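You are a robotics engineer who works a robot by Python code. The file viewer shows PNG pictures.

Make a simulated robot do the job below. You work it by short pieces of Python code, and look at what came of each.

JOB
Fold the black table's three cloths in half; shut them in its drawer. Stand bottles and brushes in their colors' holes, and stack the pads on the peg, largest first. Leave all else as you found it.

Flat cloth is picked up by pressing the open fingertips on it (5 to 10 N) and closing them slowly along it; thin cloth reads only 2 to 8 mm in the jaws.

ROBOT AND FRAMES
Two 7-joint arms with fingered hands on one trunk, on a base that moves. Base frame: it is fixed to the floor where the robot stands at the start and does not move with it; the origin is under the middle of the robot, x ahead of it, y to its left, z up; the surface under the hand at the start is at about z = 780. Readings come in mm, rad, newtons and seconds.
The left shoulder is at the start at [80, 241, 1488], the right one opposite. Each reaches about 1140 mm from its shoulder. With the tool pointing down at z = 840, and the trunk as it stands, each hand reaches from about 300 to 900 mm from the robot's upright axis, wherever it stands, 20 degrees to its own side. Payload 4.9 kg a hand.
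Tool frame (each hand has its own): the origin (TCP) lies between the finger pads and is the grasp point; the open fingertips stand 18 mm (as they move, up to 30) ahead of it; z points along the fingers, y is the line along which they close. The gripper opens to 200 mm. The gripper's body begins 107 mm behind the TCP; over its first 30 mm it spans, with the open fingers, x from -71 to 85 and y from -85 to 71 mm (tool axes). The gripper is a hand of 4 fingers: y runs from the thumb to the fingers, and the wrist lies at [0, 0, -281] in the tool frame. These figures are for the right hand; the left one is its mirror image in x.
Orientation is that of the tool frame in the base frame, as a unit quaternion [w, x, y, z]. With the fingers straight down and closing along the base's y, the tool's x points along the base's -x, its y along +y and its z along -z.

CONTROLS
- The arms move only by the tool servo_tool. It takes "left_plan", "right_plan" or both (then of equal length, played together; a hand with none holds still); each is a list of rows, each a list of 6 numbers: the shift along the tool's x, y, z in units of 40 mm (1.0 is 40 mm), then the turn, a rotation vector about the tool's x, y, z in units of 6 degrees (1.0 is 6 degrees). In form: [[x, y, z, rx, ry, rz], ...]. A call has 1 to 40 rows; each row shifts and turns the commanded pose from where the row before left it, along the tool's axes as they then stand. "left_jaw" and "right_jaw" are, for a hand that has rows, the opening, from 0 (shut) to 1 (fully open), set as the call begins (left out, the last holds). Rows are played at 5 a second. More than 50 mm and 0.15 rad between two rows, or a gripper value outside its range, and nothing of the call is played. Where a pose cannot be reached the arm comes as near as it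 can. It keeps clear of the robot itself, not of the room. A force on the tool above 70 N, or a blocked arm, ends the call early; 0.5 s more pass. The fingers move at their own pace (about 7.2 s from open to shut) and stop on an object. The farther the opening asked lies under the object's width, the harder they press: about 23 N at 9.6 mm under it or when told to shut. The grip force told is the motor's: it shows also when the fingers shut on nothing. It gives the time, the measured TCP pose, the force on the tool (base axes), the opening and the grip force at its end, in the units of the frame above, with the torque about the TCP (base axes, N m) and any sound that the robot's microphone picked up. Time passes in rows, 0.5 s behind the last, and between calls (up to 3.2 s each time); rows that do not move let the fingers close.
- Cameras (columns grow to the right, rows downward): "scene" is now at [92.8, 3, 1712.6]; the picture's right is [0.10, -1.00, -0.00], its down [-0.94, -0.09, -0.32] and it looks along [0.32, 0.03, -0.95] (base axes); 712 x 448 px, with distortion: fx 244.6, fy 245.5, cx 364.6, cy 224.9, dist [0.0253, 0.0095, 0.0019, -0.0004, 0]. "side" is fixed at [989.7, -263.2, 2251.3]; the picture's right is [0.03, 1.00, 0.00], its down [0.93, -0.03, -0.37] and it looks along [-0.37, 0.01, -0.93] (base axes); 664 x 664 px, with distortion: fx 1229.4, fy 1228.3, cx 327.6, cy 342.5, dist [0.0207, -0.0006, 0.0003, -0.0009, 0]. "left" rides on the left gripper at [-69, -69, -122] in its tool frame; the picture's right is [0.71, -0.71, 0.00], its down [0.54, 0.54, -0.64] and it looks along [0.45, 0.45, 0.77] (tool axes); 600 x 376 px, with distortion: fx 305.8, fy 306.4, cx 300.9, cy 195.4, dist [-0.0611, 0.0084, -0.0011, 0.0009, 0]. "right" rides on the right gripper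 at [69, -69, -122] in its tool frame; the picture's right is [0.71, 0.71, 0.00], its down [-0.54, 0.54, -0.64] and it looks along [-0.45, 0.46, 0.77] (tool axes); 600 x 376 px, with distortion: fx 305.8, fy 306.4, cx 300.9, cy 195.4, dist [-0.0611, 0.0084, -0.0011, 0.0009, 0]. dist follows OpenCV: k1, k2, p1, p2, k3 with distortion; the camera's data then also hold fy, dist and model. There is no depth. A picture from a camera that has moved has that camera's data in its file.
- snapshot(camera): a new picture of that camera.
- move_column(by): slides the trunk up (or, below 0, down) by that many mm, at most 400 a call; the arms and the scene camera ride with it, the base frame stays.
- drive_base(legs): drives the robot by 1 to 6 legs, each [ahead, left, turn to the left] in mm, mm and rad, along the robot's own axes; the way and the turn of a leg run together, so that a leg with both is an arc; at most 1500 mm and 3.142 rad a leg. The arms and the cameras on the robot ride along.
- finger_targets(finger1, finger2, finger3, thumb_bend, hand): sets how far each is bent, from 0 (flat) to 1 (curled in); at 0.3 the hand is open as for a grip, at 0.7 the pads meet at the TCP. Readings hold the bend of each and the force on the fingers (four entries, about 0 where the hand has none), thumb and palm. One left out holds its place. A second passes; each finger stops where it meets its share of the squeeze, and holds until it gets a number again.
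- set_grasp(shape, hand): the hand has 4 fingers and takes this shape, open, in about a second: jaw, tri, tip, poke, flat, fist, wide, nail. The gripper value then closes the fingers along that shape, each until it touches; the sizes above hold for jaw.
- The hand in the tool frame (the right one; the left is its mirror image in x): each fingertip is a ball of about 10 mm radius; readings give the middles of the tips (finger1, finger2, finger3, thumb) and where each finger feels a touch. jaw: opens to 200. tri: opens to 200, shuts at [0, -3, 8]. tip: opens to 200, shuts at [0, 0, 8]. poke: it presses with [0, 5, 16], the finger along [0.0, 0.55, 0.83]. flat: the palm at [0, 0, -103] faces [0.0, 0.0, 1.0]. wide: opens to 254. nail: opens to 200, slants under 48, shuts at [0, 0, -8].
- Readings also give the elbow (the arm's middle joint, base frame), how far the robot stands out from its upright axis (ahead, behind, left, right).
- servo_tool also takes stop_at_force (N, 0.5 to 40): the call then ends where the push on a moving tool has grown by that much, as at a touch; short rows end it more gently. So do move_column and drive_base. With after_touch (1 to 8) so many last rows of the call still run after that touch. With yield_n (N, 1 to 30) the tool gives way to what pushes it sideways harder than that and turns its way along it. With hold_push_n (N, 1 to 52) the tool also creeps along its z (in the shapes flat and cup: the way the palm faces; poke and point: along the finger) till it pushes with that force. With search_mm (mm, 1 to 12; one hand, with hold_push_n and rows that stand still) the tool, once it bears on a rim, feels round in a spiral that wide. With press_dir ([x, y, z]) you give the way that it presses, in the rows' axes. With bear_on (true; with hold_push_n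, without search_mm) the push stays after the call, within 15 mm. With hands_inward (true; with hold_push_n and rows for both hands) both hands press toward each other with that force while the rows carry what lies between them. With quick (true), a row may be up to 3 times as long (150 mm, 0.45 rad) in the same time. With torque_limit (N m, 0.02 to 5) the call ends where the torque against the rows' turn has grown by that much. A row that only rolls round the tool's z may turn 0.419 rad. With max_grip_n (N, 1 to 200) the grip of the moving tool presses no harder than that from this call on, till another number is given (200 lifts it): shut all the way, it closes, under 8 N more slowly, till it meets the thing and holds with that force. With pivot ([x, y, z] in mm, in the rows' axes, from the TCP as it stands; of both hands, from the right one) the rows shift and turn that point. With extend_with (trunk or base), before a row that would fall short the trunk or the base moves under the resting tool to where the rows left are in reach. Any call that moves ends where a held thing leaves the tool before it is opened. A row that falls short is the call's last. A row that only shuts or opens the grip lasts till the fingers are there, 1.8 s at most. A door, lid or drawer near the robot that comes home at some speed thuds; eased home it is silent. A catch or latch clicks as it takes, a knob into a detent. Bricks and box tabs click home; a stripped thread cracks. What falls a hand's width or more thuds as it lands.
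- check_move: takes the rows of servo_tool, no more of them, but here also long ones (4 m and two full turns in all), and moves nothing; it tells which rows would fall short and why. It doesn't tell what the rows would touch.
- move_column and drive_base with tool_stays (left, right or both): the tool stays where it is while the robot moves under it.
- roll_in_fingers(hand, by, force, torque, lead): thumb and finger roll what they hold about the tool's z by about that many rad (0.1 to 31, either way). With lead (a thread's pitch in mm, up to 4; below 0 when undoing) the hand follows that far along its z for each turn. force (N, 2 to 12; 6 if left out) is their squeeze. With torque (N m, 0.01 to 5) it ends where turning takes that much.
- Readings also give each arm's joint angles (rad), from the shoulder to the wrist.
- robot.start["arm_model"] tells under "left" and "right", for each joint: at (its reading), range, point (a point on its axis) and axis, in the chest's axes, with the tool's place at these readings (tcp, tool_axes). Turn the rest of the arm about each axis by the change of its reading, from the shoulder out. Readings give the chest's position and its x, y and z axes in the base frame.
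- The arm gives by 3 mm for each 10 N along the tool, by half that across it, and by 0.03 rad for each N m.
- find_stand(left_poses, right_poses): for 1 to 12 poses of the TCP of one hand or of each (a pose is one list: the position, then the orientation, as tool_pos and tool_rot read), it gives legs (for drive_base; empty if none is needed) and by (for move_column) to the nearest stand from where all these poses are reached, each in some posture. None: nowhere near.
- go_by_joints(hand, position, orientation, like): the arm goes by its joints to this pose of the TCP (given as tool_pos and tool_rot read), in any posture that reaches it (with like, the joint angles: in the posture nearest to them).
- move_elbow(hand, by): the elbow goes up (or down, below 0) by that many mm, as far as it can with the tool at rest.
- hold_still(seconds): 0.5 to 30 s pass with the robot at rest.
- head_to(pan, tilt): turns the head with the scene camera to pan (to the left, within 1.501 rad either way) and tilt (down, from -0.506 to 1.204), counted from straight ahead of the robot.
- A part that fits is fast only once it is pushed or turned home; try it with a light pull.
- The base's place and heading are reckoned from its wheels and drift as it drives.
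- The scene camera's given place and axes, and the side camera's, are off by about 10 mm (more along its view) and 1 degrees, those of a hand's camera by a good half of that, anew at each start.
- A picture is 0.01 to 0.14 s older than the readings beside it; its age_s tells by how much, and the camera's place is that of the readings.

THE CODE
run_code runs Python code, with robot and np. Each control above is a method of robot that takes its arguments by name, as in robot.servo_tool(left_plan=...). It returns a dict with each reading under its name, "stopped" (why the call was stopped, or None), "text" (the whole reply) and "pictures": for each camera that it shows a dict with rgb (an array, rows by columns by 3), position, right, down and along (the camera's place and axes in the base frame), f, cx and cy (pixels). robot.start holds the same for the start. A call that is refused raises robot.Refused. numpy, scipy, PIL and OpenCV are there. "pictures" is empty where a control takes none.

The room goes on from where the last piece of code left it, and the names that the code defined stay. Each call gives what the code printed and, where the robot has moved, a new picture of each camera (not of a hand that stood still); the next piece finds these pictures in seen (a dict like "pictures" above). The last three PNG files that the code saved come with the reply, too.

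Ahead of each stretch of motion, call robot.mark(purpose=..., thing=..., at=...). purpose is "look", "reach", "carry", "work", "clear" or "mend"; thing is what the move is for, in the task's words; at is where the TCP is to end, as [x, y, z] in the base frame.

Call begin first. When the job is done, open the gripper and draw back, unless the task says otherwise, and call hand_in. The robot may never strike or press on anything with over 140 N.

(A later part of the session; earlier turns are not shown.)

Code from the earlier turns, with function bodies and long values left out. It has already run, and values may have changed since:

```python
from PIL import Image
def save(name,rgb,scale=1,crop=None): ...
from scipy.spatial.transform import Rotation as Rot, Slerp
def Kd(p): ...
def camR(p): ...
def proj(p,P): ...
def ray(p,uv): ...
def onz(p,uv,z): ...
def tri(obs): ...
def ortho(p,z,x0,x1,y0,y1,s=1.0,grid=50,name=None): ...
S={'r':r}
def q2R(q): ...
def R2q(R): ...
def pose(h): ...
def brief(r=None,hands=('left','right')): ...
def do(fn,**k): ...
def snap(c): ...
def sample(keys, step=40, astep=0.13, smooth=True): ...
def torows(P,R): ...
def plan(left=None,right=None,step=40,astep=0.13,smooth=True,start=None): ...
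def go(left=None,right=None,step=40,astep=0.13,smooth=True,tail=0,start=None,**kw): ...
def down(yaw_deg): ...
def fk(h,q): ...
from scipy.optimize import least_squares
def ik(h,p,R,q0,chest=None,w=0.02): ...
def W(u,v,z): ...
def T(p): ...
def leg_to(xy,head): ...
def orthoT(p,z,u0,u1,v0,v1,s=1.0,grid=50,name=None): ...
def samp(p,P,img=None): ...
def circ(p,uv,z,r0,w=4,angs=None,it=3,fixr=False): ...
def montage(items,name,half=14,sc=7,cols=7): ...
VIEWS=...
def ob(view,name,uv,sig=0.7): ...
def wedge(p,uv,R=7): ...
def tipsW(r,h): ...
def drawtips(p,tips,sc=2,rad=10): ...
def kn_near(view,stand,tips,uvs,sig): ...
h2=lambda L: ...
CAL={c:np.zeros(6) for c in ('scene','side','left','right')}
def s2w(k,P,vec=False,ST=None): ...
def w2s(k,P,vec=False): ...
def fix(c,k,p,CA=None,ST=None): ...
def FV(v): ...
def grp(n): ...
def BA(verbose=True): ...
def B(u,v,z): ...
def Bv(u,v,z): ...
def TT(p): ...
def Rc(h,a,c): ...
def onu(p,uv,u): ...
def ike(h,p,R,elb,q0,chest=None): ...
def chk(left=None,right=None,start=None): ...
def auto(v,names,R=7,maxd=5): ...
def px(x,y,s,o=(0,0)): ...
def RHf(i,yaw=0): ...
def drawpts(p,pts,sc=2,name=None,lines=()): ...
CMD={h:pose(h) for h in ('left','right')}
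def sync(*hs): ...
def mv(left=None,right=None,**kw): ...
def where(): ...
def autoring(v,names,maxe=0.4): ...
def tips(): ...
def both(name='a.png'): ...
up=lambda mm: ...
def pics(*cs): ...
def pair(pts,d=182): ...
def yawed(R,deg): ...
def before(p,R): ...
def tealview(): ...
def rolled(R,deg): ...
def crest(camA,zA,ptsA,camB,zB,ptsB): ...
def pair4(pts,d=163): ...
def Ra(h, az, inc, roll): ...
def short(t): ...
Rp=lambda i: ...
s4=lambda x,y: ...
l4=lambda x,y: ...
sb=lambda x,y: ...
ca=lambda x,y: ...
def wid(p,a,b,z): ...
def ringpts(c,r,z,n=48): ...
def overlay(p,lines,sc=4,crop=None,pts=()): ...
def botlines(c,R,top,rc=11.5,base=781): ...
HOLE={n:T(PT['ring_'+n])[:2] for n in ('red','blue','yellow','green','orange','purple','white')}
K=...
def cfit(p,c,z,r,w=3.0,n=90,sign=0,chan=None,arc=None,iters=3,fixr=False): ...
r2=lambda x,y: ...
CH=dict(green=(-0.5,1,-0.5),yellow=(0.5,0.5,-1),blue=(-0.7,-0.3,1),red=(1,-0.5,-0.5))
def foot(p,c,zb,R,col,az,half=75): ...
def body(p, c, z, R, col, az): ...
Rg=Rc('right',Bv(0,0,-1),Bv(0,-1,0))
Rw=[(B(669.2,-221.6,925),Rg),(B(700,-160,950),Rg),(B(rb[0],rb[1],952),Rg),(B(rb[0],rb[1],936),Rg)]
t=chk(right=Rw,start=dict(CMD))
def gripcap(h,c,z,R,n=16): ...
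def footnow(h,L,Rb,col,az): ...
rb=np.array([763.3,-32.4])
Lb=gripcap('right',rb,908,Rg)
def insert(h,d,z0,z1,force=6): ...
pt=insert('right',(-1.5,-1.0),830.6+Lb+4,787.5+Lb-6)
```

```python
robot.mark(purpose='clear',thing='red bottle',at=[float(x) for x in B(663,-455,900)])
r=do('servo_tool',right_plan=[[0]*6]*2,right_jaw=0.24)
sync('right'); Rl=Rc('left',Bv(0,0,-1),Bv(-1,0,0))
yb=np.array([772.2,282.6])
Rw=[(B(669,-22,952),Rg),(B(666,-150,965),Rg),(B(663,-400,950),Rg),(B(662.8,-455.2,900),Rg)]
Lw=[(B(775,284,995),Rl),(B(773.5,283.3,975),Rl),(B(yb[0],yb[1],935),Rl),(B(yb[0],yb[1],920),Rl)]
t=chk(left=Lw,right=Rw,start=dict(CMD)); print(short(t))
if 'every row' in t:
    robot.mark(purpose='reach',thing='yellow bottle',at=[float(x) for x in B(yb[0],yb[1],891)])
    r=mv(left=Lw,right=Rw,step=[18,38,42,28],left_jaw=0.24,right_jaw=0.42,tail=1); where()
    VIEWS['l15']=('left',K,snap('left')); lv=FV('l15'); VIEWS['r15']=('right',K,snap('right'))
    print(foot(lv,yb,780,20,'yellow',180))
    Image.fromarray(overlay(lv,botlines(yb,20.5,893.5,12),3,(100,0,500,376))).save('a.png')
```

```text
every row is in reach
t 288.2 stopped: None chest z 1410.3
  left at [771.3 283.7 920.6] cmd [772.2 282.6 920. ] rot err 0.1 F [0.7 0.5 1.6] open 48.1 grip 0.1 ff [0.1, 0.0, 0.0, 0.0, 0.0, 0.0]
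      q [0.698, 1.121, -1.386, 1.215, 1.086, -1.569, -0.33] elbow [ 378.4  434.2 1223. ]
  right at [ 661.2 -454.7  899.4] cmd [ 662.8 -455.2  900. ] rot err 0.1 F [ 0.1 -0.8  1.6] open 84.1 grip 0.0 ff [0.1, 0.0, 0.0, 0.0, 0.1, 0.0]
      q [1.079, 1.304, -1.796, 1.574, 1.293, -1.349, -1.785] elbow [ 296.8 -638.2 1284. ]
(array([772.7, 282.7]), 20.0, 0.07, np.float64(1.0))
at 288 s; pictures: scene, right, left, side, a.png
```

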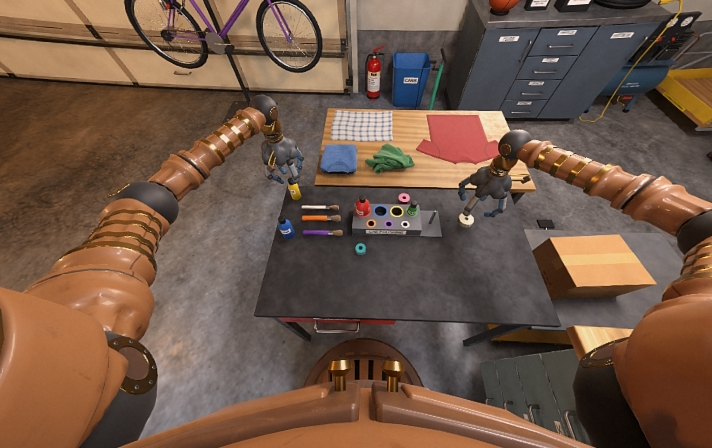

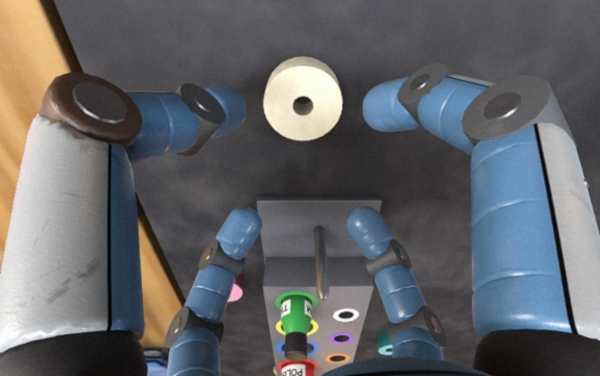

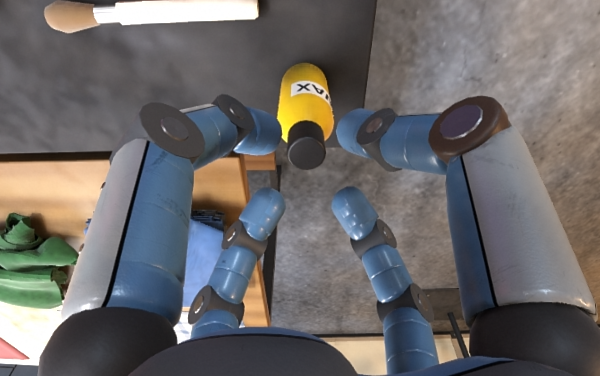

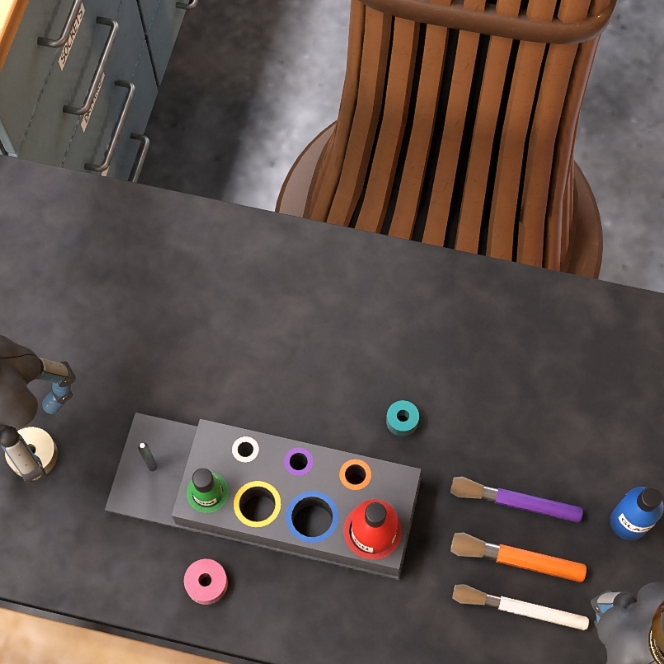

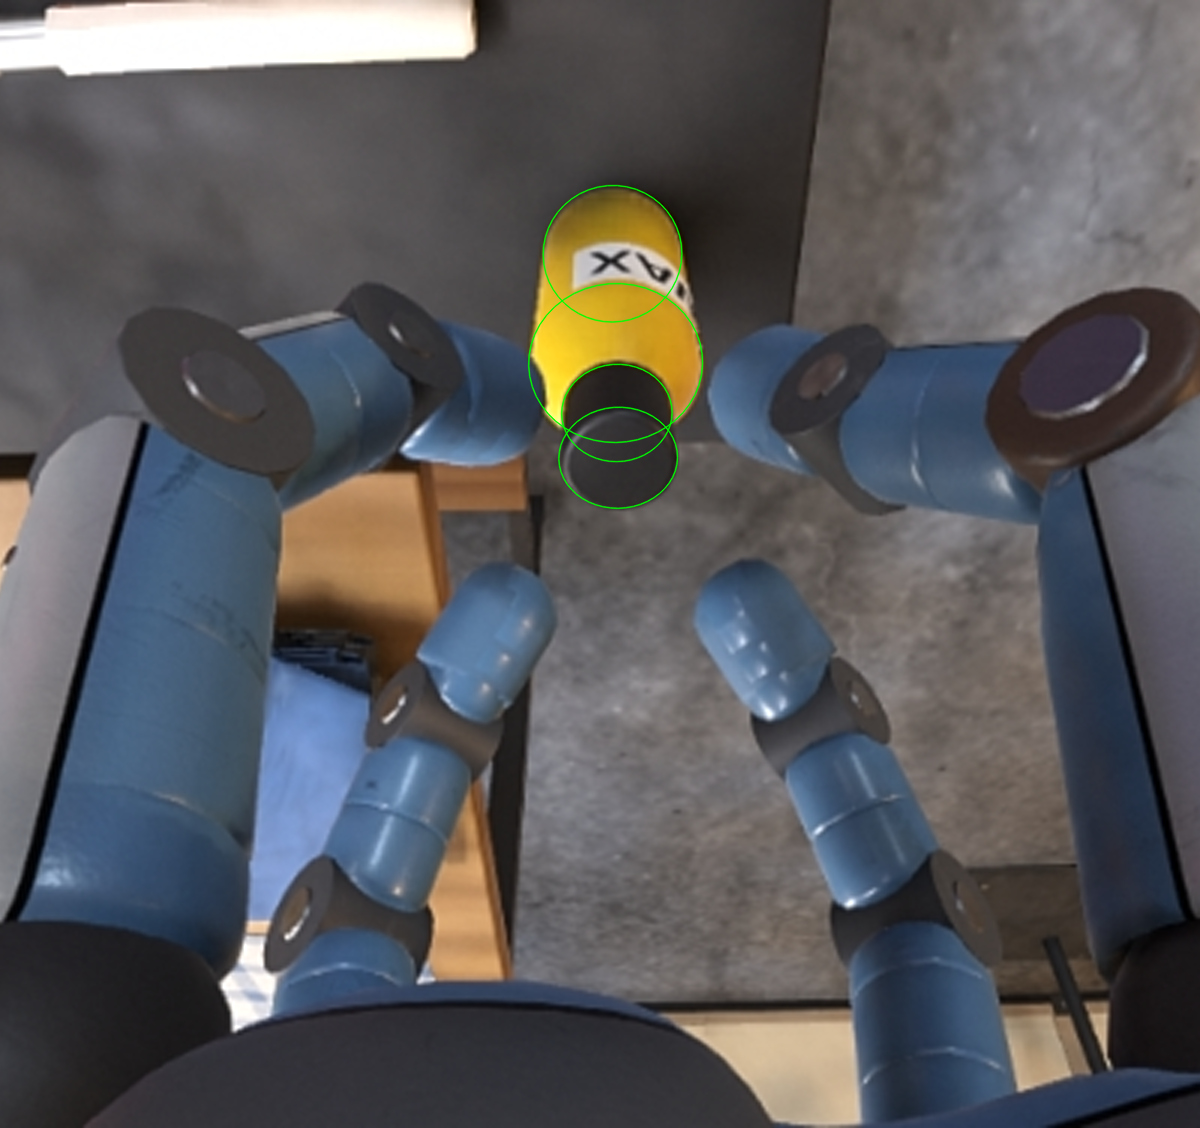

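```python
sync('left'); yb=np.array([772.4,282.6]); hz=HOLE['yellow']
def carrypath(Lb): return [(B(yb[0],yb[1],780+Lb+30),Rl),(B(766,200,830.6+Lb+15),Rl),(B(752,-30,830.6+Lb+22),Rl),(B(715,-135,830.6+Lb+22),Rl),(B(hz[0]+4,hz[1]+2,830.6+Lb+18),Rl),(B(hz[0],hz[1],830.6+Lb+7),Rl)]
t=chk(left=[(B(yb[0],yb[1],891.5),Rl)]+carrypath(111.5)+[(B(hz[0],hz[1],895),Rl)],start=dict(CMD)); print(short(t))
if 'every row' in t:
    Lb=gripcap('left',yb,891.5,Rl)
    pt,f0,v=footnow('left',Lb,20,'yellow',180)
    if min(np.array(S['r']['left_finger forces'])[[0,1,2,4]])>5:
        robot.mark(purpose='carry',thing='yellow bottle',at=[float(x) for x in B(hz[0],hz[1],787.5+Lb)])
        r=mv(left=carrypath(Lb),step=[20,32,40,32,20,10],tail=1)
        where()
        pt,f,v=footnow('left',Lb,20,'yellow',180)
        print('ring',cfit(v,hz,830.6,28,3,sign=-1,chan=CH['yellow'],arc=(90,270)))
        save('a.png',v['rgb'],5,(200,0,400,200))
```

```text
every row is in reach
grip [772.6 282.5 891.5] 17.1 [14.1, 15.6, 13.3, 0.0, 16.0, 0.0] [[-19.4, -0.7, 8.3], [0.0, 20.3, 8.1], [18.6, 0.1, 8.3], [0.0, -17.3, 8.5]]
tcp [772.6 282.5 891.5] foot (array([774.2, 282. ]), 20.0, 0.16, np.float64(1.0)) off [ 1.6 -0.5]
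t 295.0 stopped: None chest z 1409.2
  left at [ 670.4 -162.1  948.7] cmd [ 670.4 -160.9  949.1] rot err 0.1 F [ 1.4 -0.  -0.1] open 17.1 grip 16.2 ff [14.2, 15.5, 13.2, 0.1, 15.9, 0.0]
      q [0.08, 1.117, -1.342, 1.293, 1.068, -1.642, 0.337] elbow [ 453.1  197.5 1222. ]
  right at [ 661.4 -455.2  899.1] cmd [ 662.8 -455.2  900. ] rot err 0.2 F [-1.1 -0.9 -0.4] open 84.1 grip 0.0 ff [0.0, 0.1, 0.0, 0.0, 0.0, 0.1]
      q [1.075, 1.314, -1.805, 1.578, 1.304, -1.342, -1.778] elbow [ 298.1 -638.9 1287. ]
  ! left_touch: [[-12.1, 0.1, 7.9], [0.1, 13.2, 8.2], [12.4, -0.6, 8.3], [0.2, -11.6, 7.8]]
tcp [ 670.4 -162.1  948.7] foot (array([ 671.9, -162.8]), 20.0, 0.17, np.float64(0.92)) off [ 1.5 -0.7]
ring (array([ 669.8, -160.8]), 28.03, 0.04, np.float64(1.0))
at 295 s; pictures: scene, left, side, a.png
```

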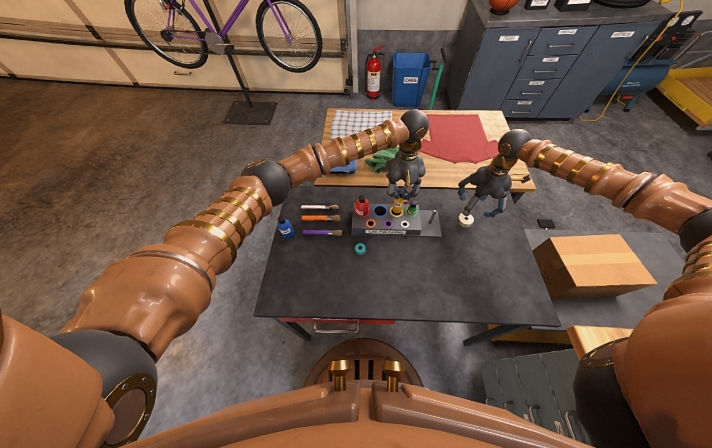

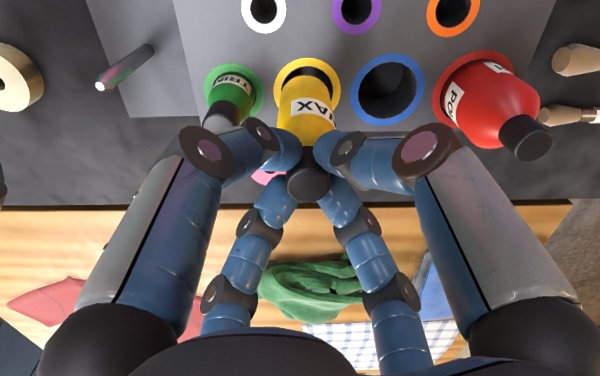

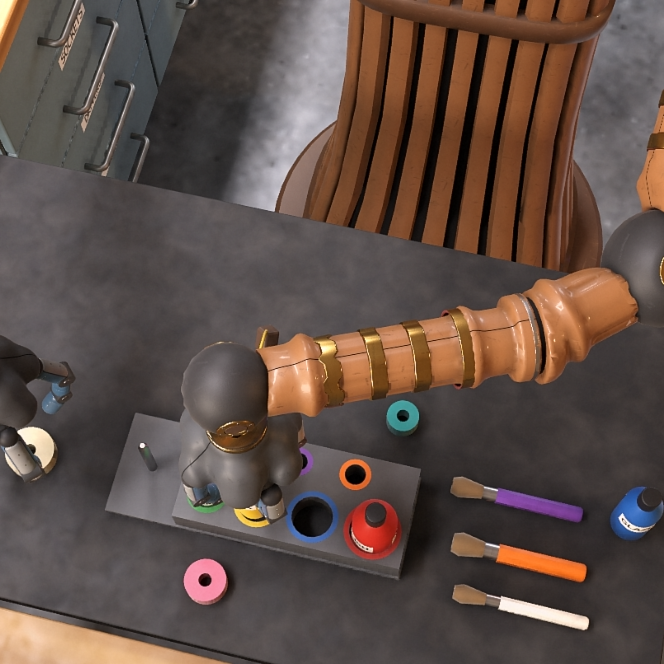

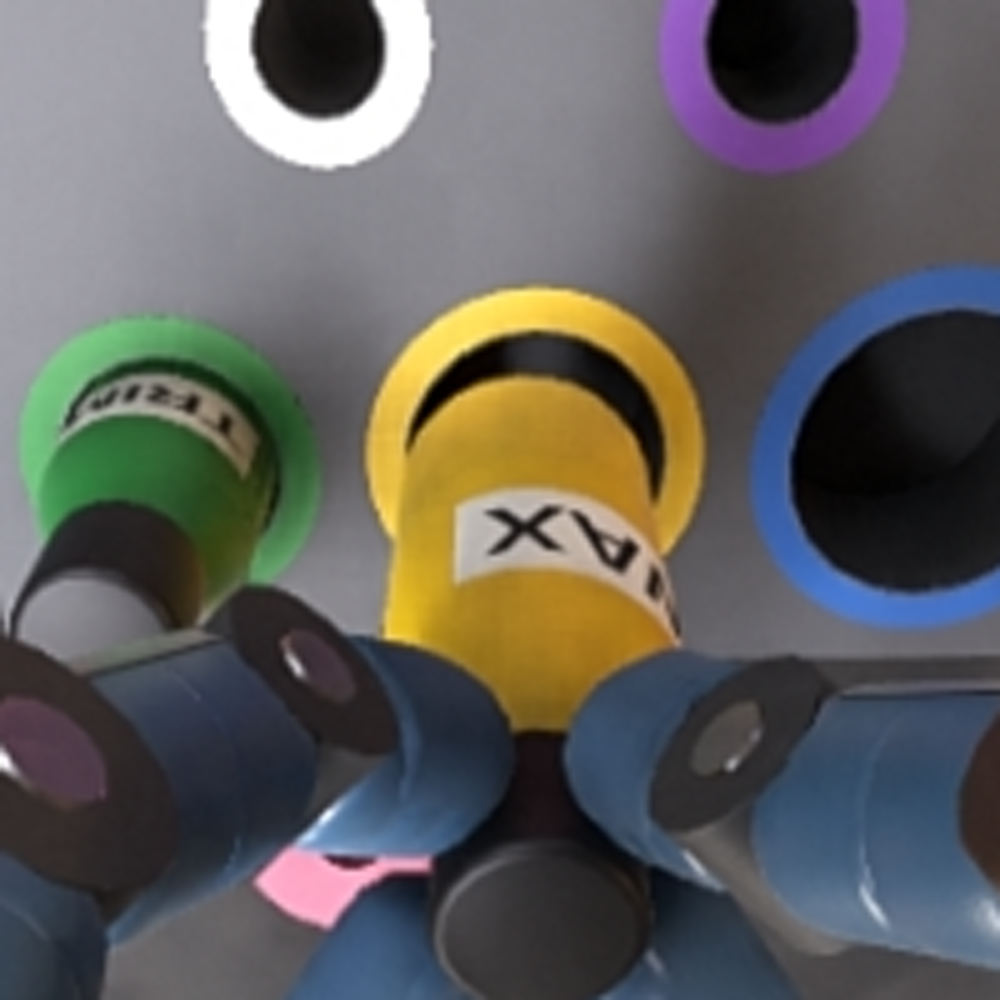

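```python
pt=insert('left',(-1.7,2.0),830.6+Lb+4,787.5+Lb-6)
print('foot z',pt[2]-Lb)
if pt[2]-Lb<790:
    robot.mark(purpose='clear',thing='yellow bottle',at=[float(x) for x in B(pt[0],pt[1],935)])
    r=do('servo_tool',left_plan=[[0]*6]*2,left_jaw=0.24)
    sync('left'); bb=np.array([575.6,278.7])
    robot.mark(purpose='reach',thing='blue bottle',at=[float(x) for x in B(bb[0],bb[1],898)])
    Lw=[(B(pt[0],pt[1],932),Rl),(B(645,-100,955),Rl),(B(590,150,955),Rl),(B(bb[0],bb[1],945),Rl),(B(bb[0],bb[1],927),Rl)]
    t=chk(left=Lw,start=dict(CMD)); print(short(t))
    if 'every row' in t:
        r=mv(left=Lw,step=[18,35,42,35,12],tail=1); where()
        VIEWS['l16']=('left',K,snap('left')); lv=FV('l16')
        print(foot(lv,bb,780,23,'blue',180))
        Image.fromarray(overlay(lv,botlines(bb,23.5,900.5,12),3,(100,0,500,376))).save('a.png')
```

```text
ended [ 669.8 -159.4  898.7] F [0.5 1.5 0.7] stopped True [14.5, 16.4, 14.1, 0.0, 16.7, 0.1] []
foot z 787.2
every row is in reach
t 303.6 stopped: None chest z 1408.3
  left at [574.  278.5 928.4] cmd [575.6 278.7 927. ] rot err 0.4 F [1.1 0.5 0.8] open 47.6 grip 0.1 ff [0.1, 0.0, 0.1, 0.0, 0.0, 0.0]
      q [1.129, 1.025, -1.611, 1.909, 1.038, -1.709, -0.044] elbow [ 240.2  528.8 1175. ]
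  right at [ 661.3 -454.5  899.3] cmd [ 662.8 -455.2  900. ] rot err 0.1 F [-1.4 -0.9  0.1] open 84.1 grip 0.0 ff [0.1, 0.0, 0.0, 0.0, 0.0, 0.1]
      q [1.075, 1.314, -1.805, 1.573, 1.306, -1.342, -1.784] elbow [ 298.8 -637.6 1286. ]
(array([575.7, 278.4]), 23.0, 0.09, np.float64(1.0))
at 304 s; pictures: scene, left, side, a.png
```

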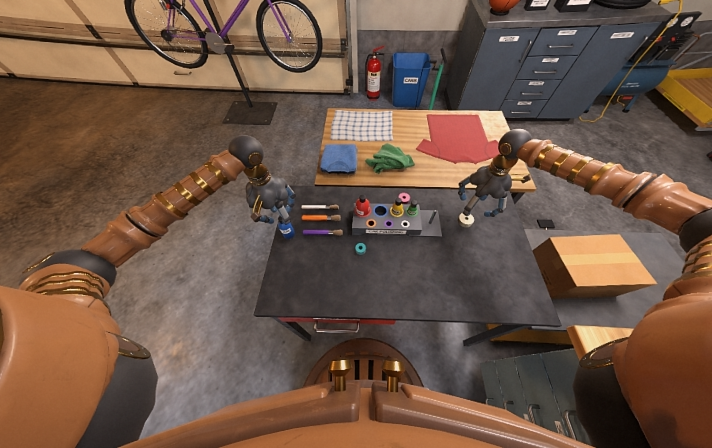

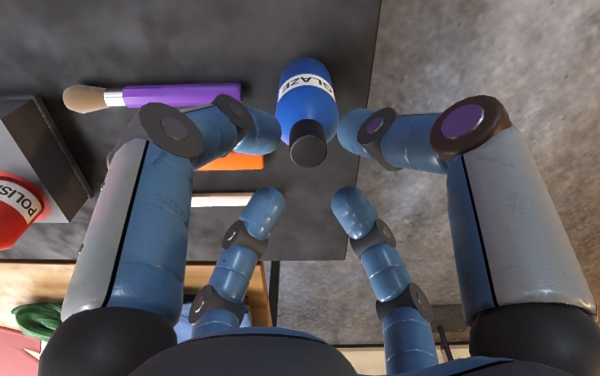

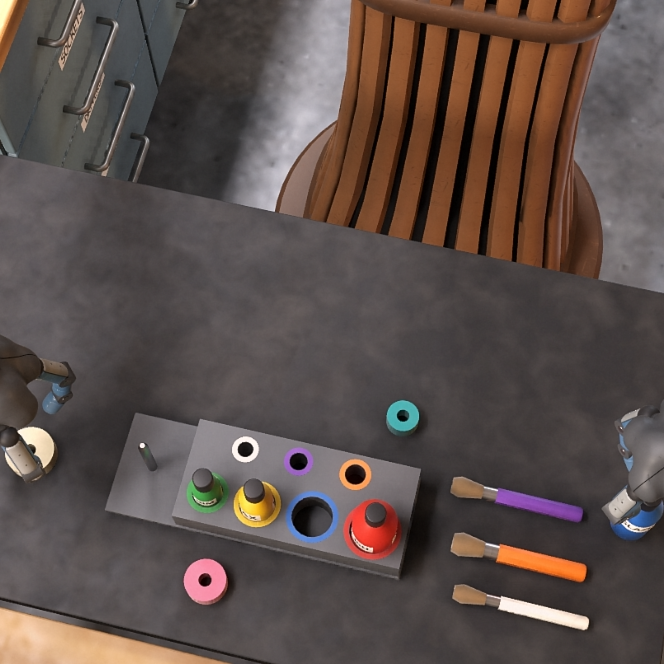

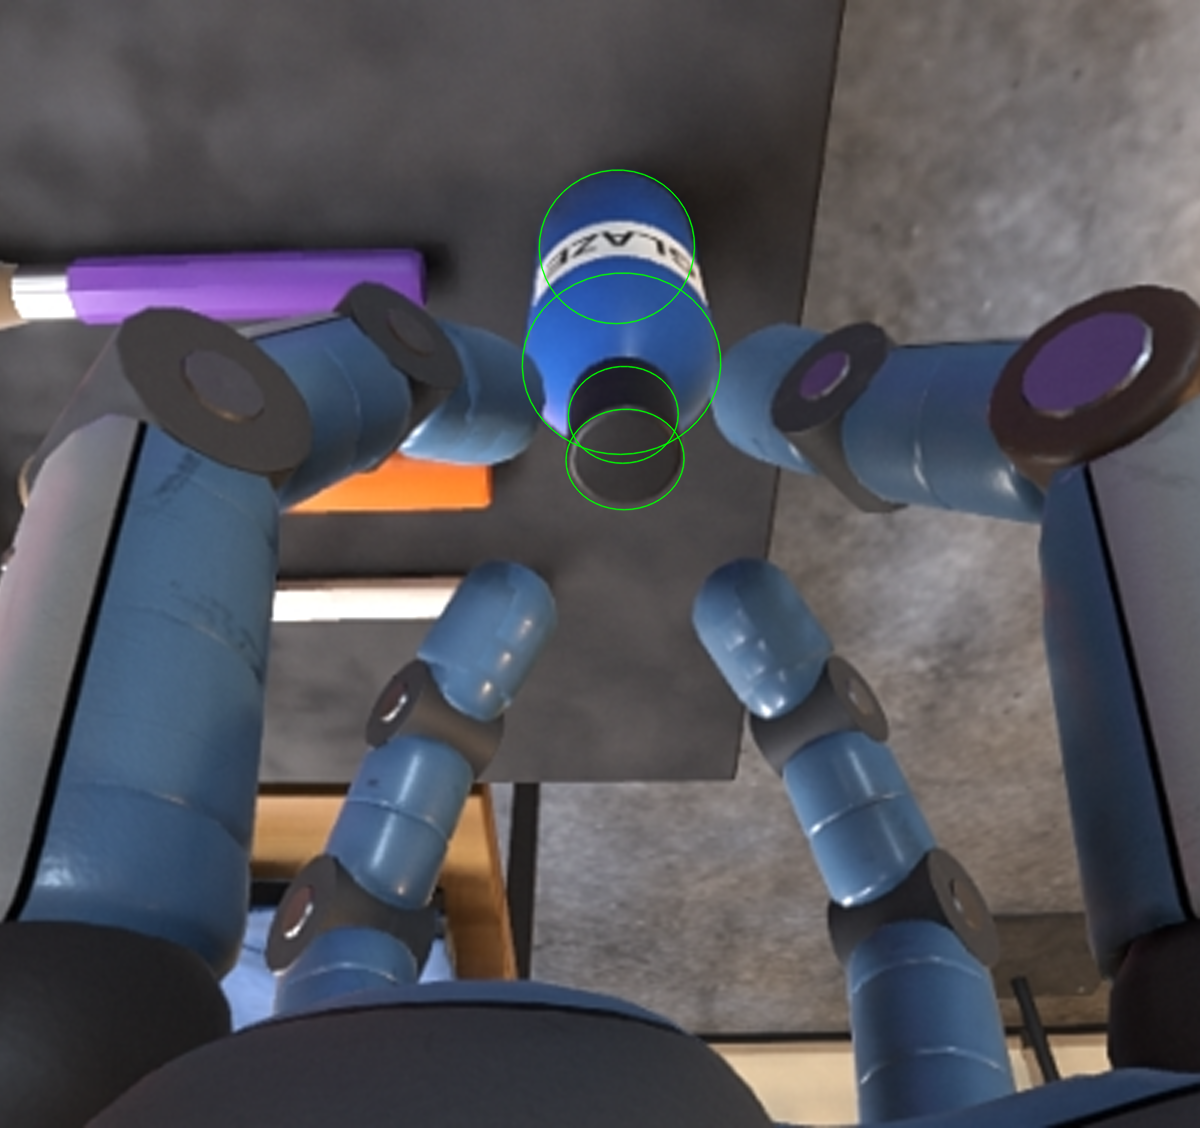

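```python
sync('left'); bb=np.array([575.3,278.5]); hz=HOLE['blue']
def carrypath(Lb): return [(B(bb[0],bb[1],780+Lb+30),Rl),(B(578,200,830.6+Lb+15),Rl),(B(588,-25,830.6+Lb+22),Rl),(B(618,-90,830.6+Lb+22),Rl),(B(hz[0]-5,hz[1],830.6+Lb+18),Rl),(B(hz[0]-1.0,hz[1]+1.2,830.6+Lb+7),Rl)]
t=chk(left=[(B(bb[0],bb[1],898),Rl)]+carrypath(118)+[(B(hz[0],hz[1],900),Rl)],start=dict(CMD)); print(short(t))
if 'every row' in t:
    Lb=gripcap('left',bb,898,Rl)
    pt,f0,v=footnow('left',Lb,23,'blue',180)
    if min(np.array(S['r']['left_finger forces'])[[0,1,2,4]])>5:
        robot.mark(purpose='carry',thing='blue bottle',at=[float(x) for x in B(hz[0],hz[1],787.5+Lb)])
        r=mv(left=carrypath(Lb),step=[20,32,38,26,20,10],tail=1)
        where()
        pt,f,v=footnow('left',Lb,23,'blue',180)
        rg=cfit(v,hz,830.6,31,3,sign=-1,chan=CH['blue'],arc=(90,270)); print('ring',rg)
        save('a.png',v['rgb'],5,(200,0,400,200))
```

```text
every row is in reach
grip [574.8 278.6 897.6] 18.6 [14.7, 15.1, 14.5, 0.0, 15.6, 0.0] [[-18.7, 0.2, 8.4], [0.4, 18.4, 8.6], [18.5, 0.5, 8.6], [0.8, -17.5, 7.4]]
tcp [574.8 278.6 897.6] foot (array([577.1, 277.2]), 23.0, 0.09, np.float64(1.0)) off [ 2.3 -1.4]
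t 310.3 stopped: None chest z 1409.1
  left at [668.4 -94.2 953.9] cmd [669.4 -92.9 955.2] rot err 0.3 F [-0.7  0.3 -0.1] open 18.6 grip 15.7 ff [14.4, 15.0, 14.3, 0.0, 15.8, 0.1]
      q [0.239, 1.121, -1.405, 1.435, 1.093, -1.656, 0.332] elbow [ 447.6  262.4 1221. ]
  right at [ 661.3 -455.1  899.2] cmd [ 662.8 -455.2  900. ] rot err 0.2 F [-1.1 -0.1  0.5] open 84.1 grip 0.1 ff [0.0, 0.0, 0.0, 0.0, 0.0, 0.0]
      q [1.077, 1.314, -1.805, 1.578, 1.304, -1.342, -1.778] elbow [ 298.1 -638.9 1287. ]
  ! left_touch: [[-12.1, -0.5, 7.8], [-0.1, 11.8, 7.6], [12.0, 0.3, 7.5], [0.4, -12.3, 7.5]]
tcp [668.4 -94.2 953.9] foot (array([670.2, -95.2]), 23.0, 0.17, np.float64(0.94)) off [ 1.8 -1. ]
ring (array([669.5, -93.9]), 30.93, 0.04, np.float64(1.0))
at 310 s; pictures: scene, left, side, a.png
```

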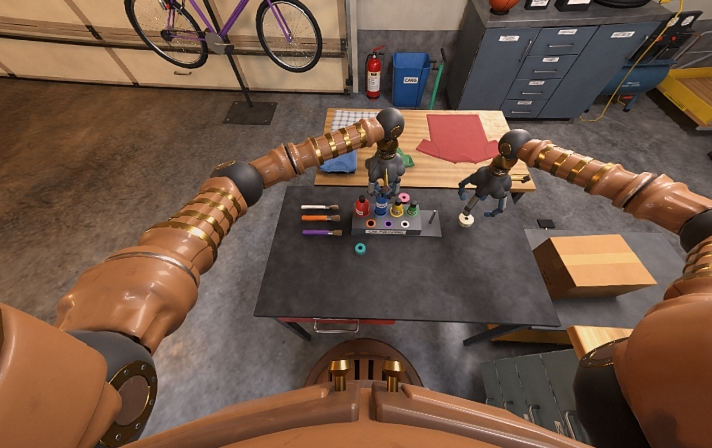

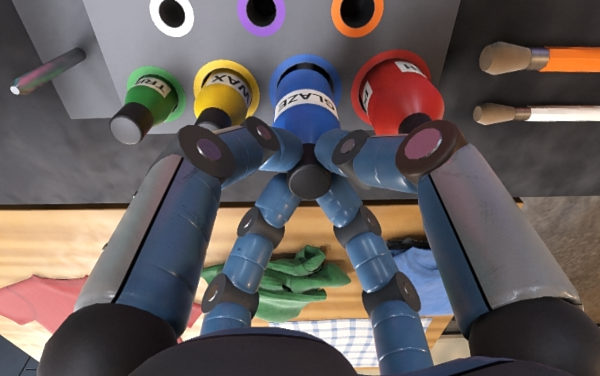

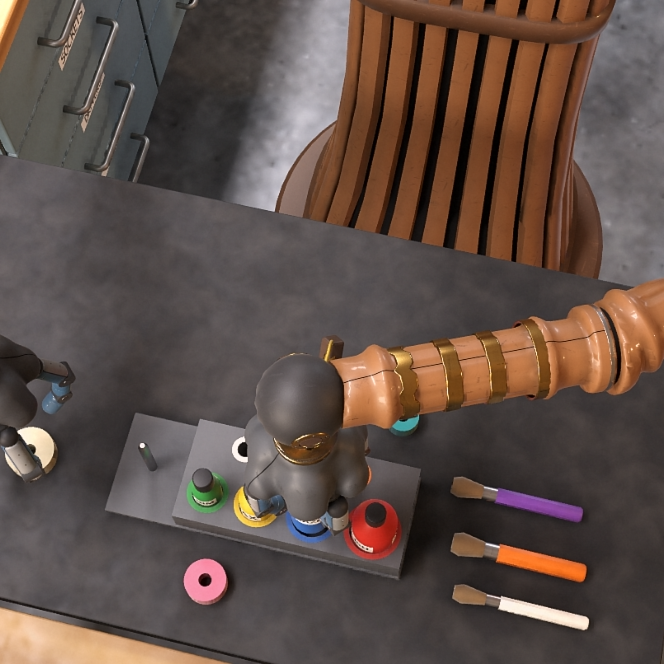

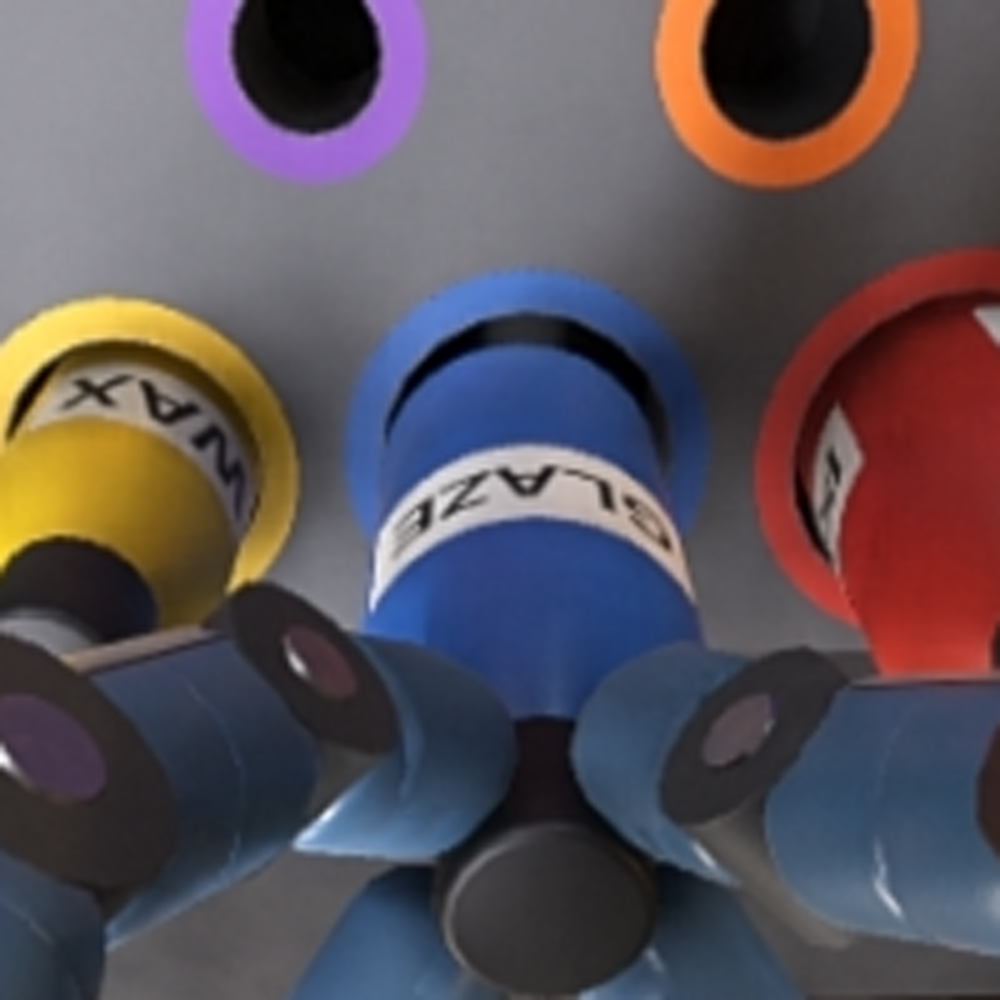

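```python
VIEWS['l17']=('left',K,snap('left'))
pt=insert('left',(-0.3,1.3),830.6+Lb+3,787.5+Lb-6)
print('foot z',pt[2]-Lb)
sd_,sc_=pics('side','scene')
a_=orthoT(sd_,790,550,750,40,270,4); b_=orthoT(FV('l10'),790,550,750,40,270,4); c_=orthoT(FV('l16'),790,550,750,40,270,4); d_=orthoT(FV('r14'),790,550,750,40,270,4)
Image.fromarray(np.vstack([np.hstack([a_,b_]),np.hstack([c_,d_])])).save('b.png')
```

```text
ended [668.8 -92.7 905.3] F [-0.   0.5 -0.1] stopped True [14.5, 15.2, 14.5, 0.1, 17.2, 0.0] []
foot z 787.6999999999999
at 313 s; pictures: scene, left, side, b.png
```

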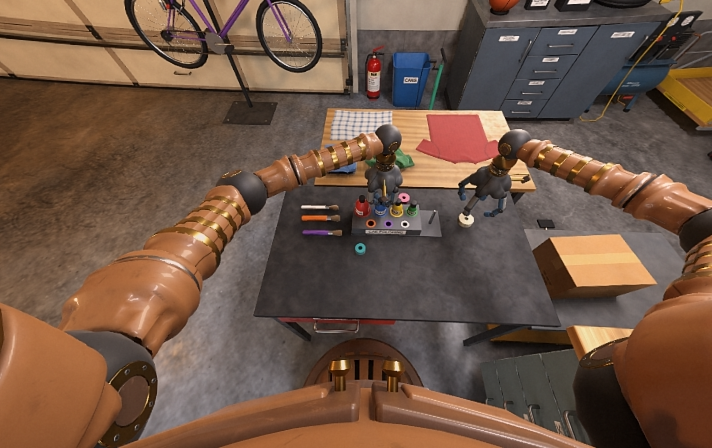

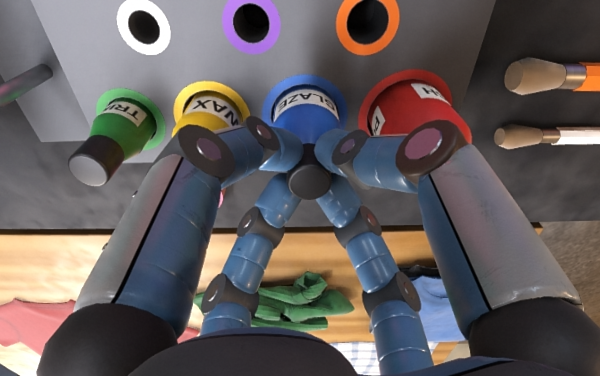

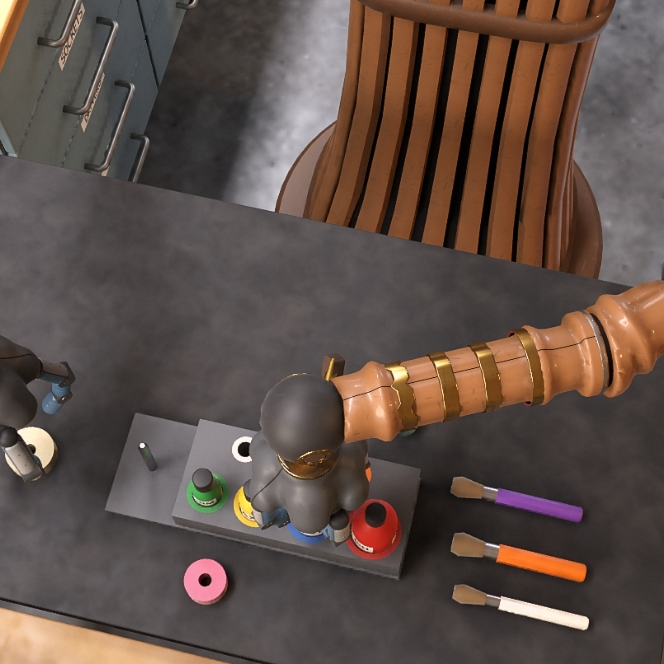

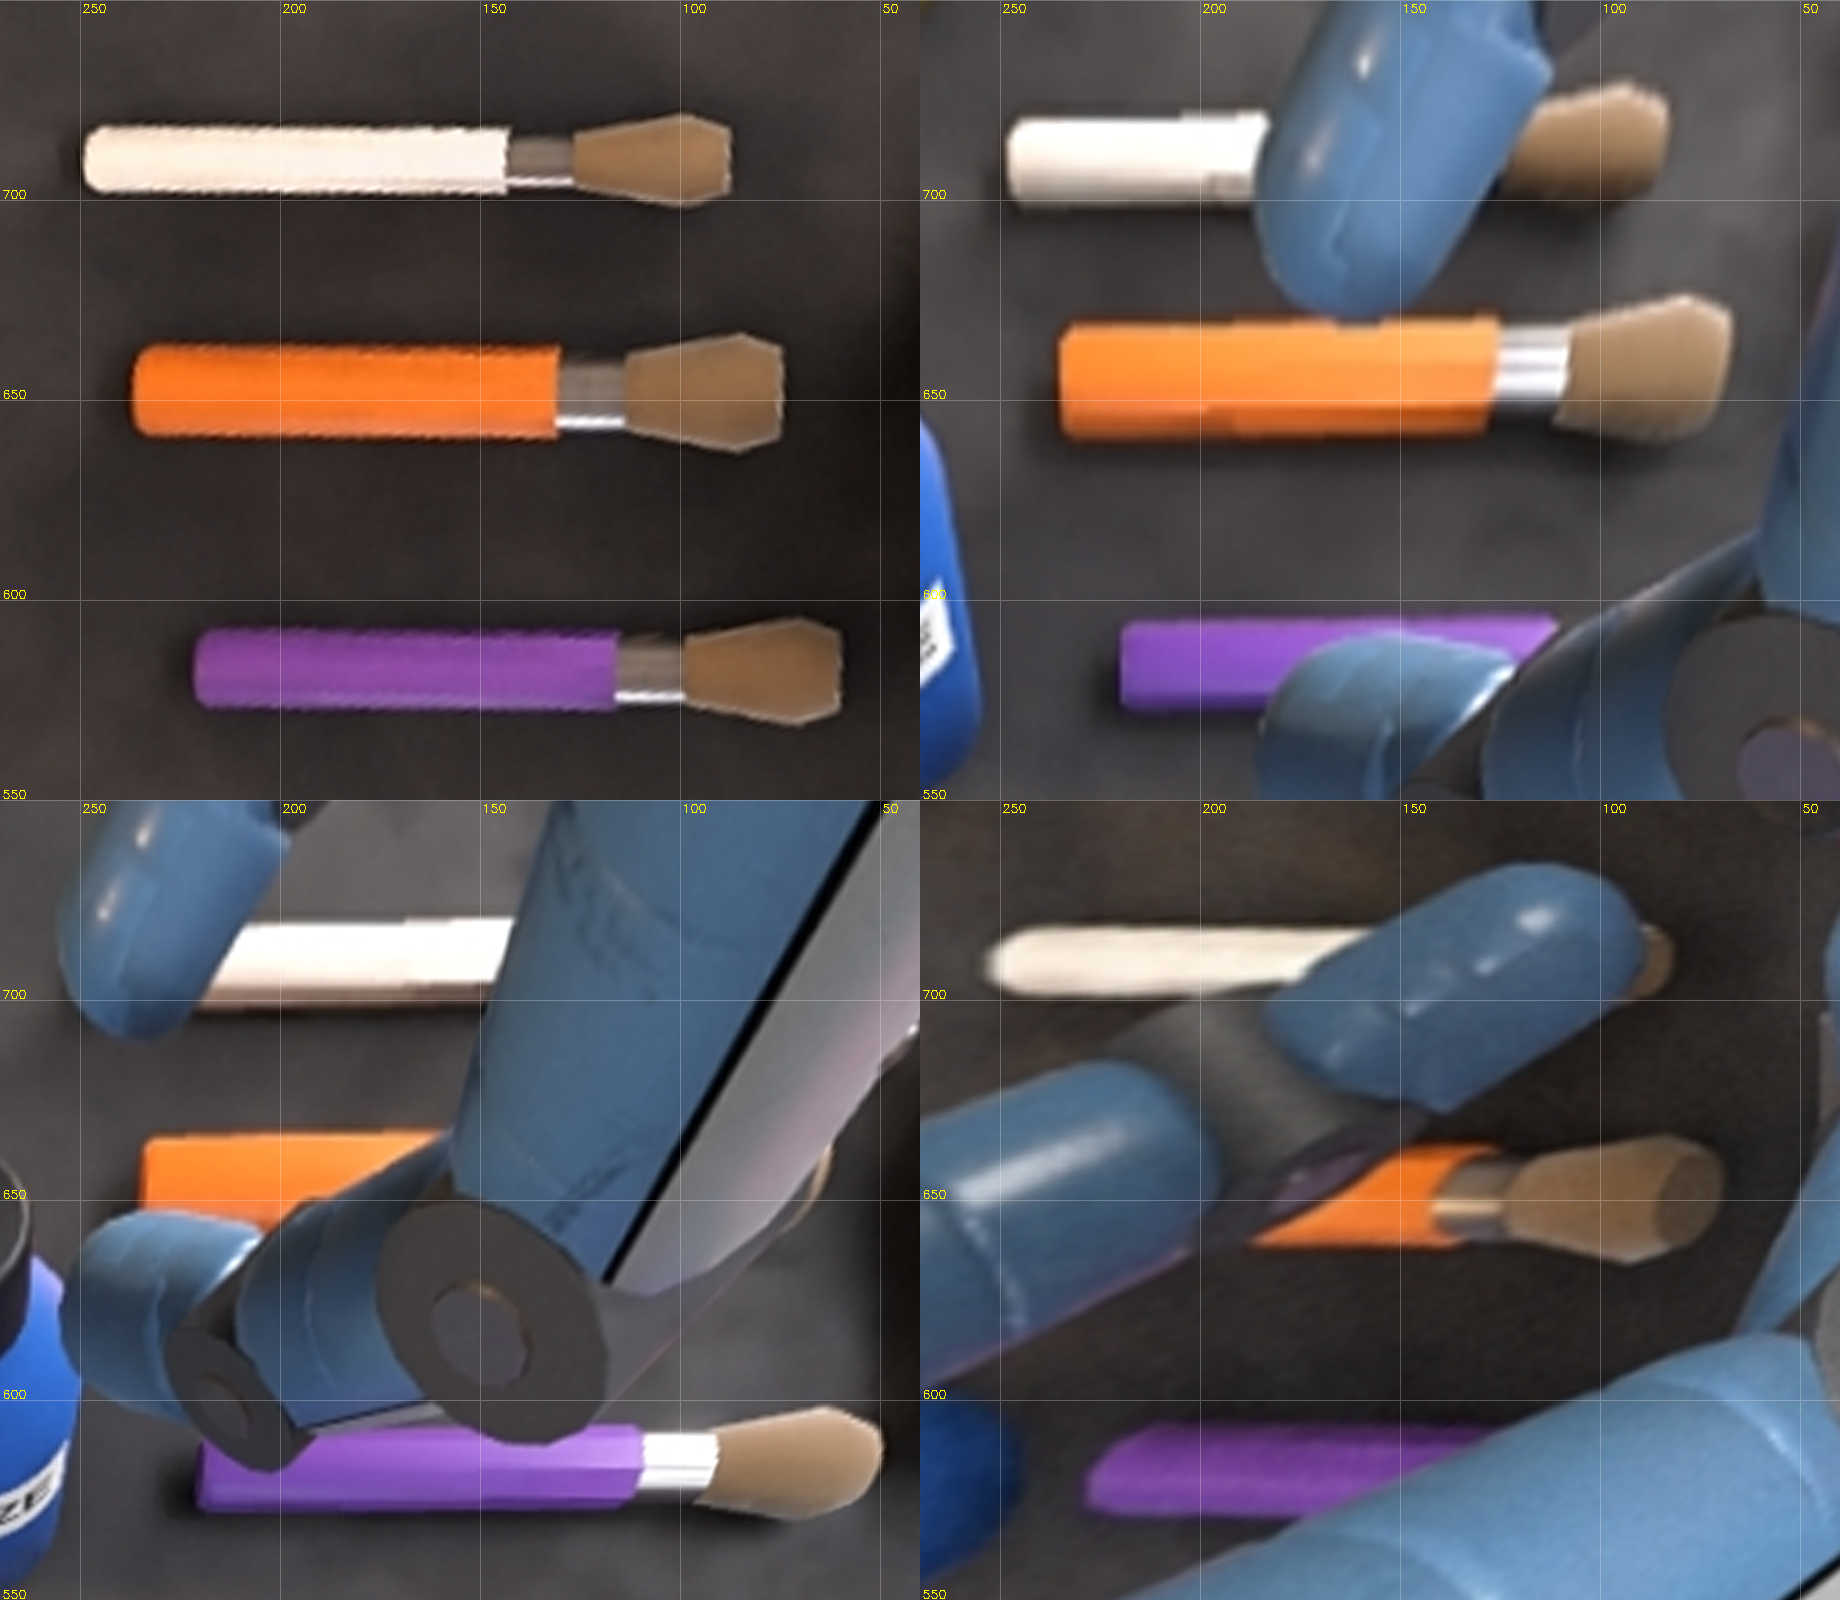

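```python
def toolcam(h,view):
    v=FV(view); raw=VIEWS[view][2]
    # tool frame from the told camera: use the nominal mount
    m=-1 if h=='left' else 1
    rt=np.array([1,m,0])/2**.5; al=np.array([-m*0.453,0.453,0.768]); al/=np.linalg.norm(al); dn=np.cross(al,rt)
    Rn=np.array([rt,dn,al]); d=CAL[h]; q=dict(v)
    q['position']=np.array([m*69,-69,-122.])+d[:3]@Rn; q['right'],q['down'],q['along']=Rot.from_rotvec(d[3:]/1000).as_matrix()@Rn
    return q
q=toolcam('left','l16'); a3=lambda x,y:px(x,y,3,(100,0))
for n,(A_,B_) in dict(PIP=((222,383),(965,893)),DIP=((405,330),(855,693)),tip=((497,400),(745,607))).items():
    f=lambda x:np.r_[proj(q,[[-x[0],-x[1],x[2]]])[0]-a3(*A_),proj(q,[[x[0],-x[1],x[2]]])[0]-a3(*B_)]
    s=least_squares(f,[50,10,-20]); print(n,s.x.round(1),s.fun.round(1))
BR=dict(white=dict(u=710.0,v=249,R=8),purple=dict(u=582.5,v=221.5,R=9.5),orange=dict(u=652.3,v=237,R=11))
def Rins(psi,cam):
    a=np.array([np.cos(np.radians(psi)),np.sin(np.radians(psi)),0]); c={'side':np.cross(a,[0,0,1]),'top':np.array([0,0,1.]),'left':-np.cross(a,[0,0,1])}[cam]
    return Rc('left',Bv(*a),Bv(*c))
Rpick={'side':Rc('left',Bv(0,0,-1),Bv(-1,0,0)),'top':Rc('left',Bv(0,0,-1),Bv(0,-1,0)),'left':Rc('left',Bv(0,0,-1),Bv(1,0,0))}
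for cam in ('side','top','left'):
  for n in ('white','orange'):
    b=BR[n]; hz=HOLE[n]; Rp_=Rpick[cam]; Ri=Rins(0,cam); Rm=Slerp([0,1],Rot.concatenate([Rp_,Ri]))(0.5)
    L=[(B(669,-93,950),Rl),(B(b['u'],b['v']-85,900),Rp_),(B(b['u'],b['v']-85,799),Rp_),(B(b['u']-20,b['v']-85,880),Rp_),(B(600,60,960),Rm),(B(590,hz[1],945),Ri),(B(hz[0],hz[1],925),Ri),(B(hz[0],hz[1],878),Ri)]
    print(cam,n,short(chk(left=L,start=dict(CMD))))
```

```text
PIP [ 70.4  10.6 -45.8] [ 1.  -1.4 -1.6  2.3]
DIP [54.2  9.2 -7. ] [ 0.4 -0.5 -0.5  0.7]
tip [32.9  1.9  8.4] [-0.3  0.3  0.3 -0.4]
side white every row is in reach
side orange every row is in reach
top white left hand would fall short: row 5 (row 5: the arm would meet the robot's body; short by 99.0 mm and 0.367 rad; another posture of the arm reaches the last pose; with extend_with the robot looks for a place from which the rows are in reach)
top orange every row is in reach
left white every row is in reach
left orange every row is in reach
at 313 s; pictures: scene, side
```

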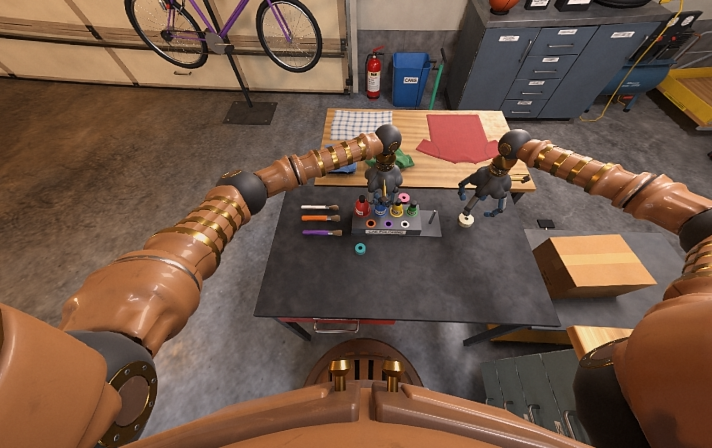

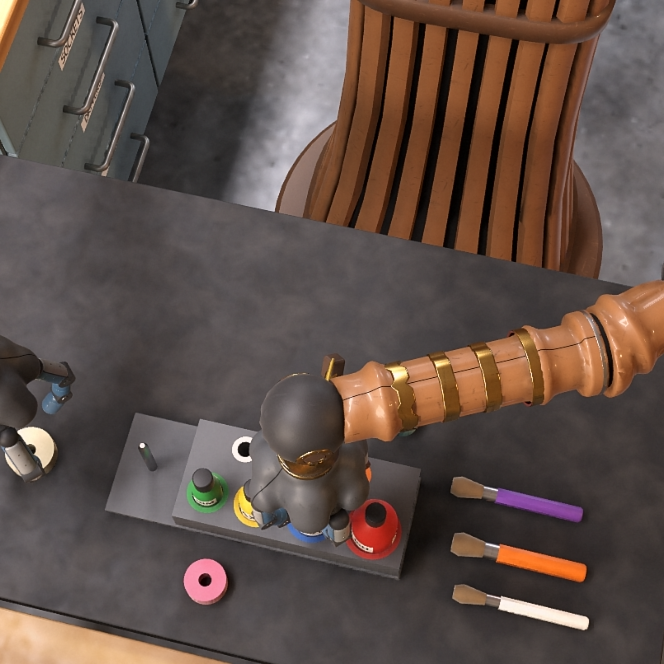

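```python
robot.mark(purpose='clear',thing='blue bottle',at=[float(x) for x in B(669,-93,945)])
r=do('servo_tool',left_plan=[[0]*6]*2,left_jaw=0.24)
sync('left'); c0=TT(CMD['left'][0])
b=BR['orange']; GL=83; gv=b['v']-GL
robot.mark(purpose='reach',thing='orange brush',at=[float(x) for x in B(b['u'],gv,801)])
Lw=[(B(c0[0],c0[1],940),Rl),(B(662,-40,955),Rl),(B(655,90,945),Rl),(B(b['u'],gv,890),Rl),(B(b['u'],gv,828),Rl)]
t=chk(left=Lw,start=dict(CMD)); print(short(t))
if 'every row' in t:
    r=mv(left=Lw,step=[18,32,38,32,20],tail=1,left_jaw=0.255); where(); print(r['left_fingertips'])
    VIEWS['l18']=('left',K,snap('left')); lv=FV('l18')
    save('a.png',orthoT(lv,793,550,750,40,270,4))
```

```text
every row is in reach
t 318.4 stopped: None chest z 1410.5
  left at [651.6 154.8 827.3] cmd [652.3 154.  828. ] rot err 0.4 F [1.  1.2 0.1] open 51.6 grip 0.1 ff [0.0, 0.0, 0.0, 0.1, 0.0, 0.1]
      q [0.761, 0.963, -1.611, 1.545, 0.967, -1.52, 0.009] elbow [ 334.9  426.3 1154. ]
  right at [ 661.3 -455.1  899.2] cmd [ 662.8 -455.2  900. ] rot err 0.2 F [-1.3 -0.2  1.9] open 84.1 grip 0.1 ff [0.1, 0.0, 0.1, 0.0, 0.0, 0.1]
      q [1.077, 1.312, -1.806, 1.573, 1.304, -1.34, -1.784] elbow [ 297.8 -637.9 1287. ]
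[[-35.1, 0.2, 8.7], [-0.8, 34.8, 7.2], [34.7, -0.2, 7.6], [0.0, -35.3, 8.1]]
at 318 s; pictures: scene, left, side, a.png
```

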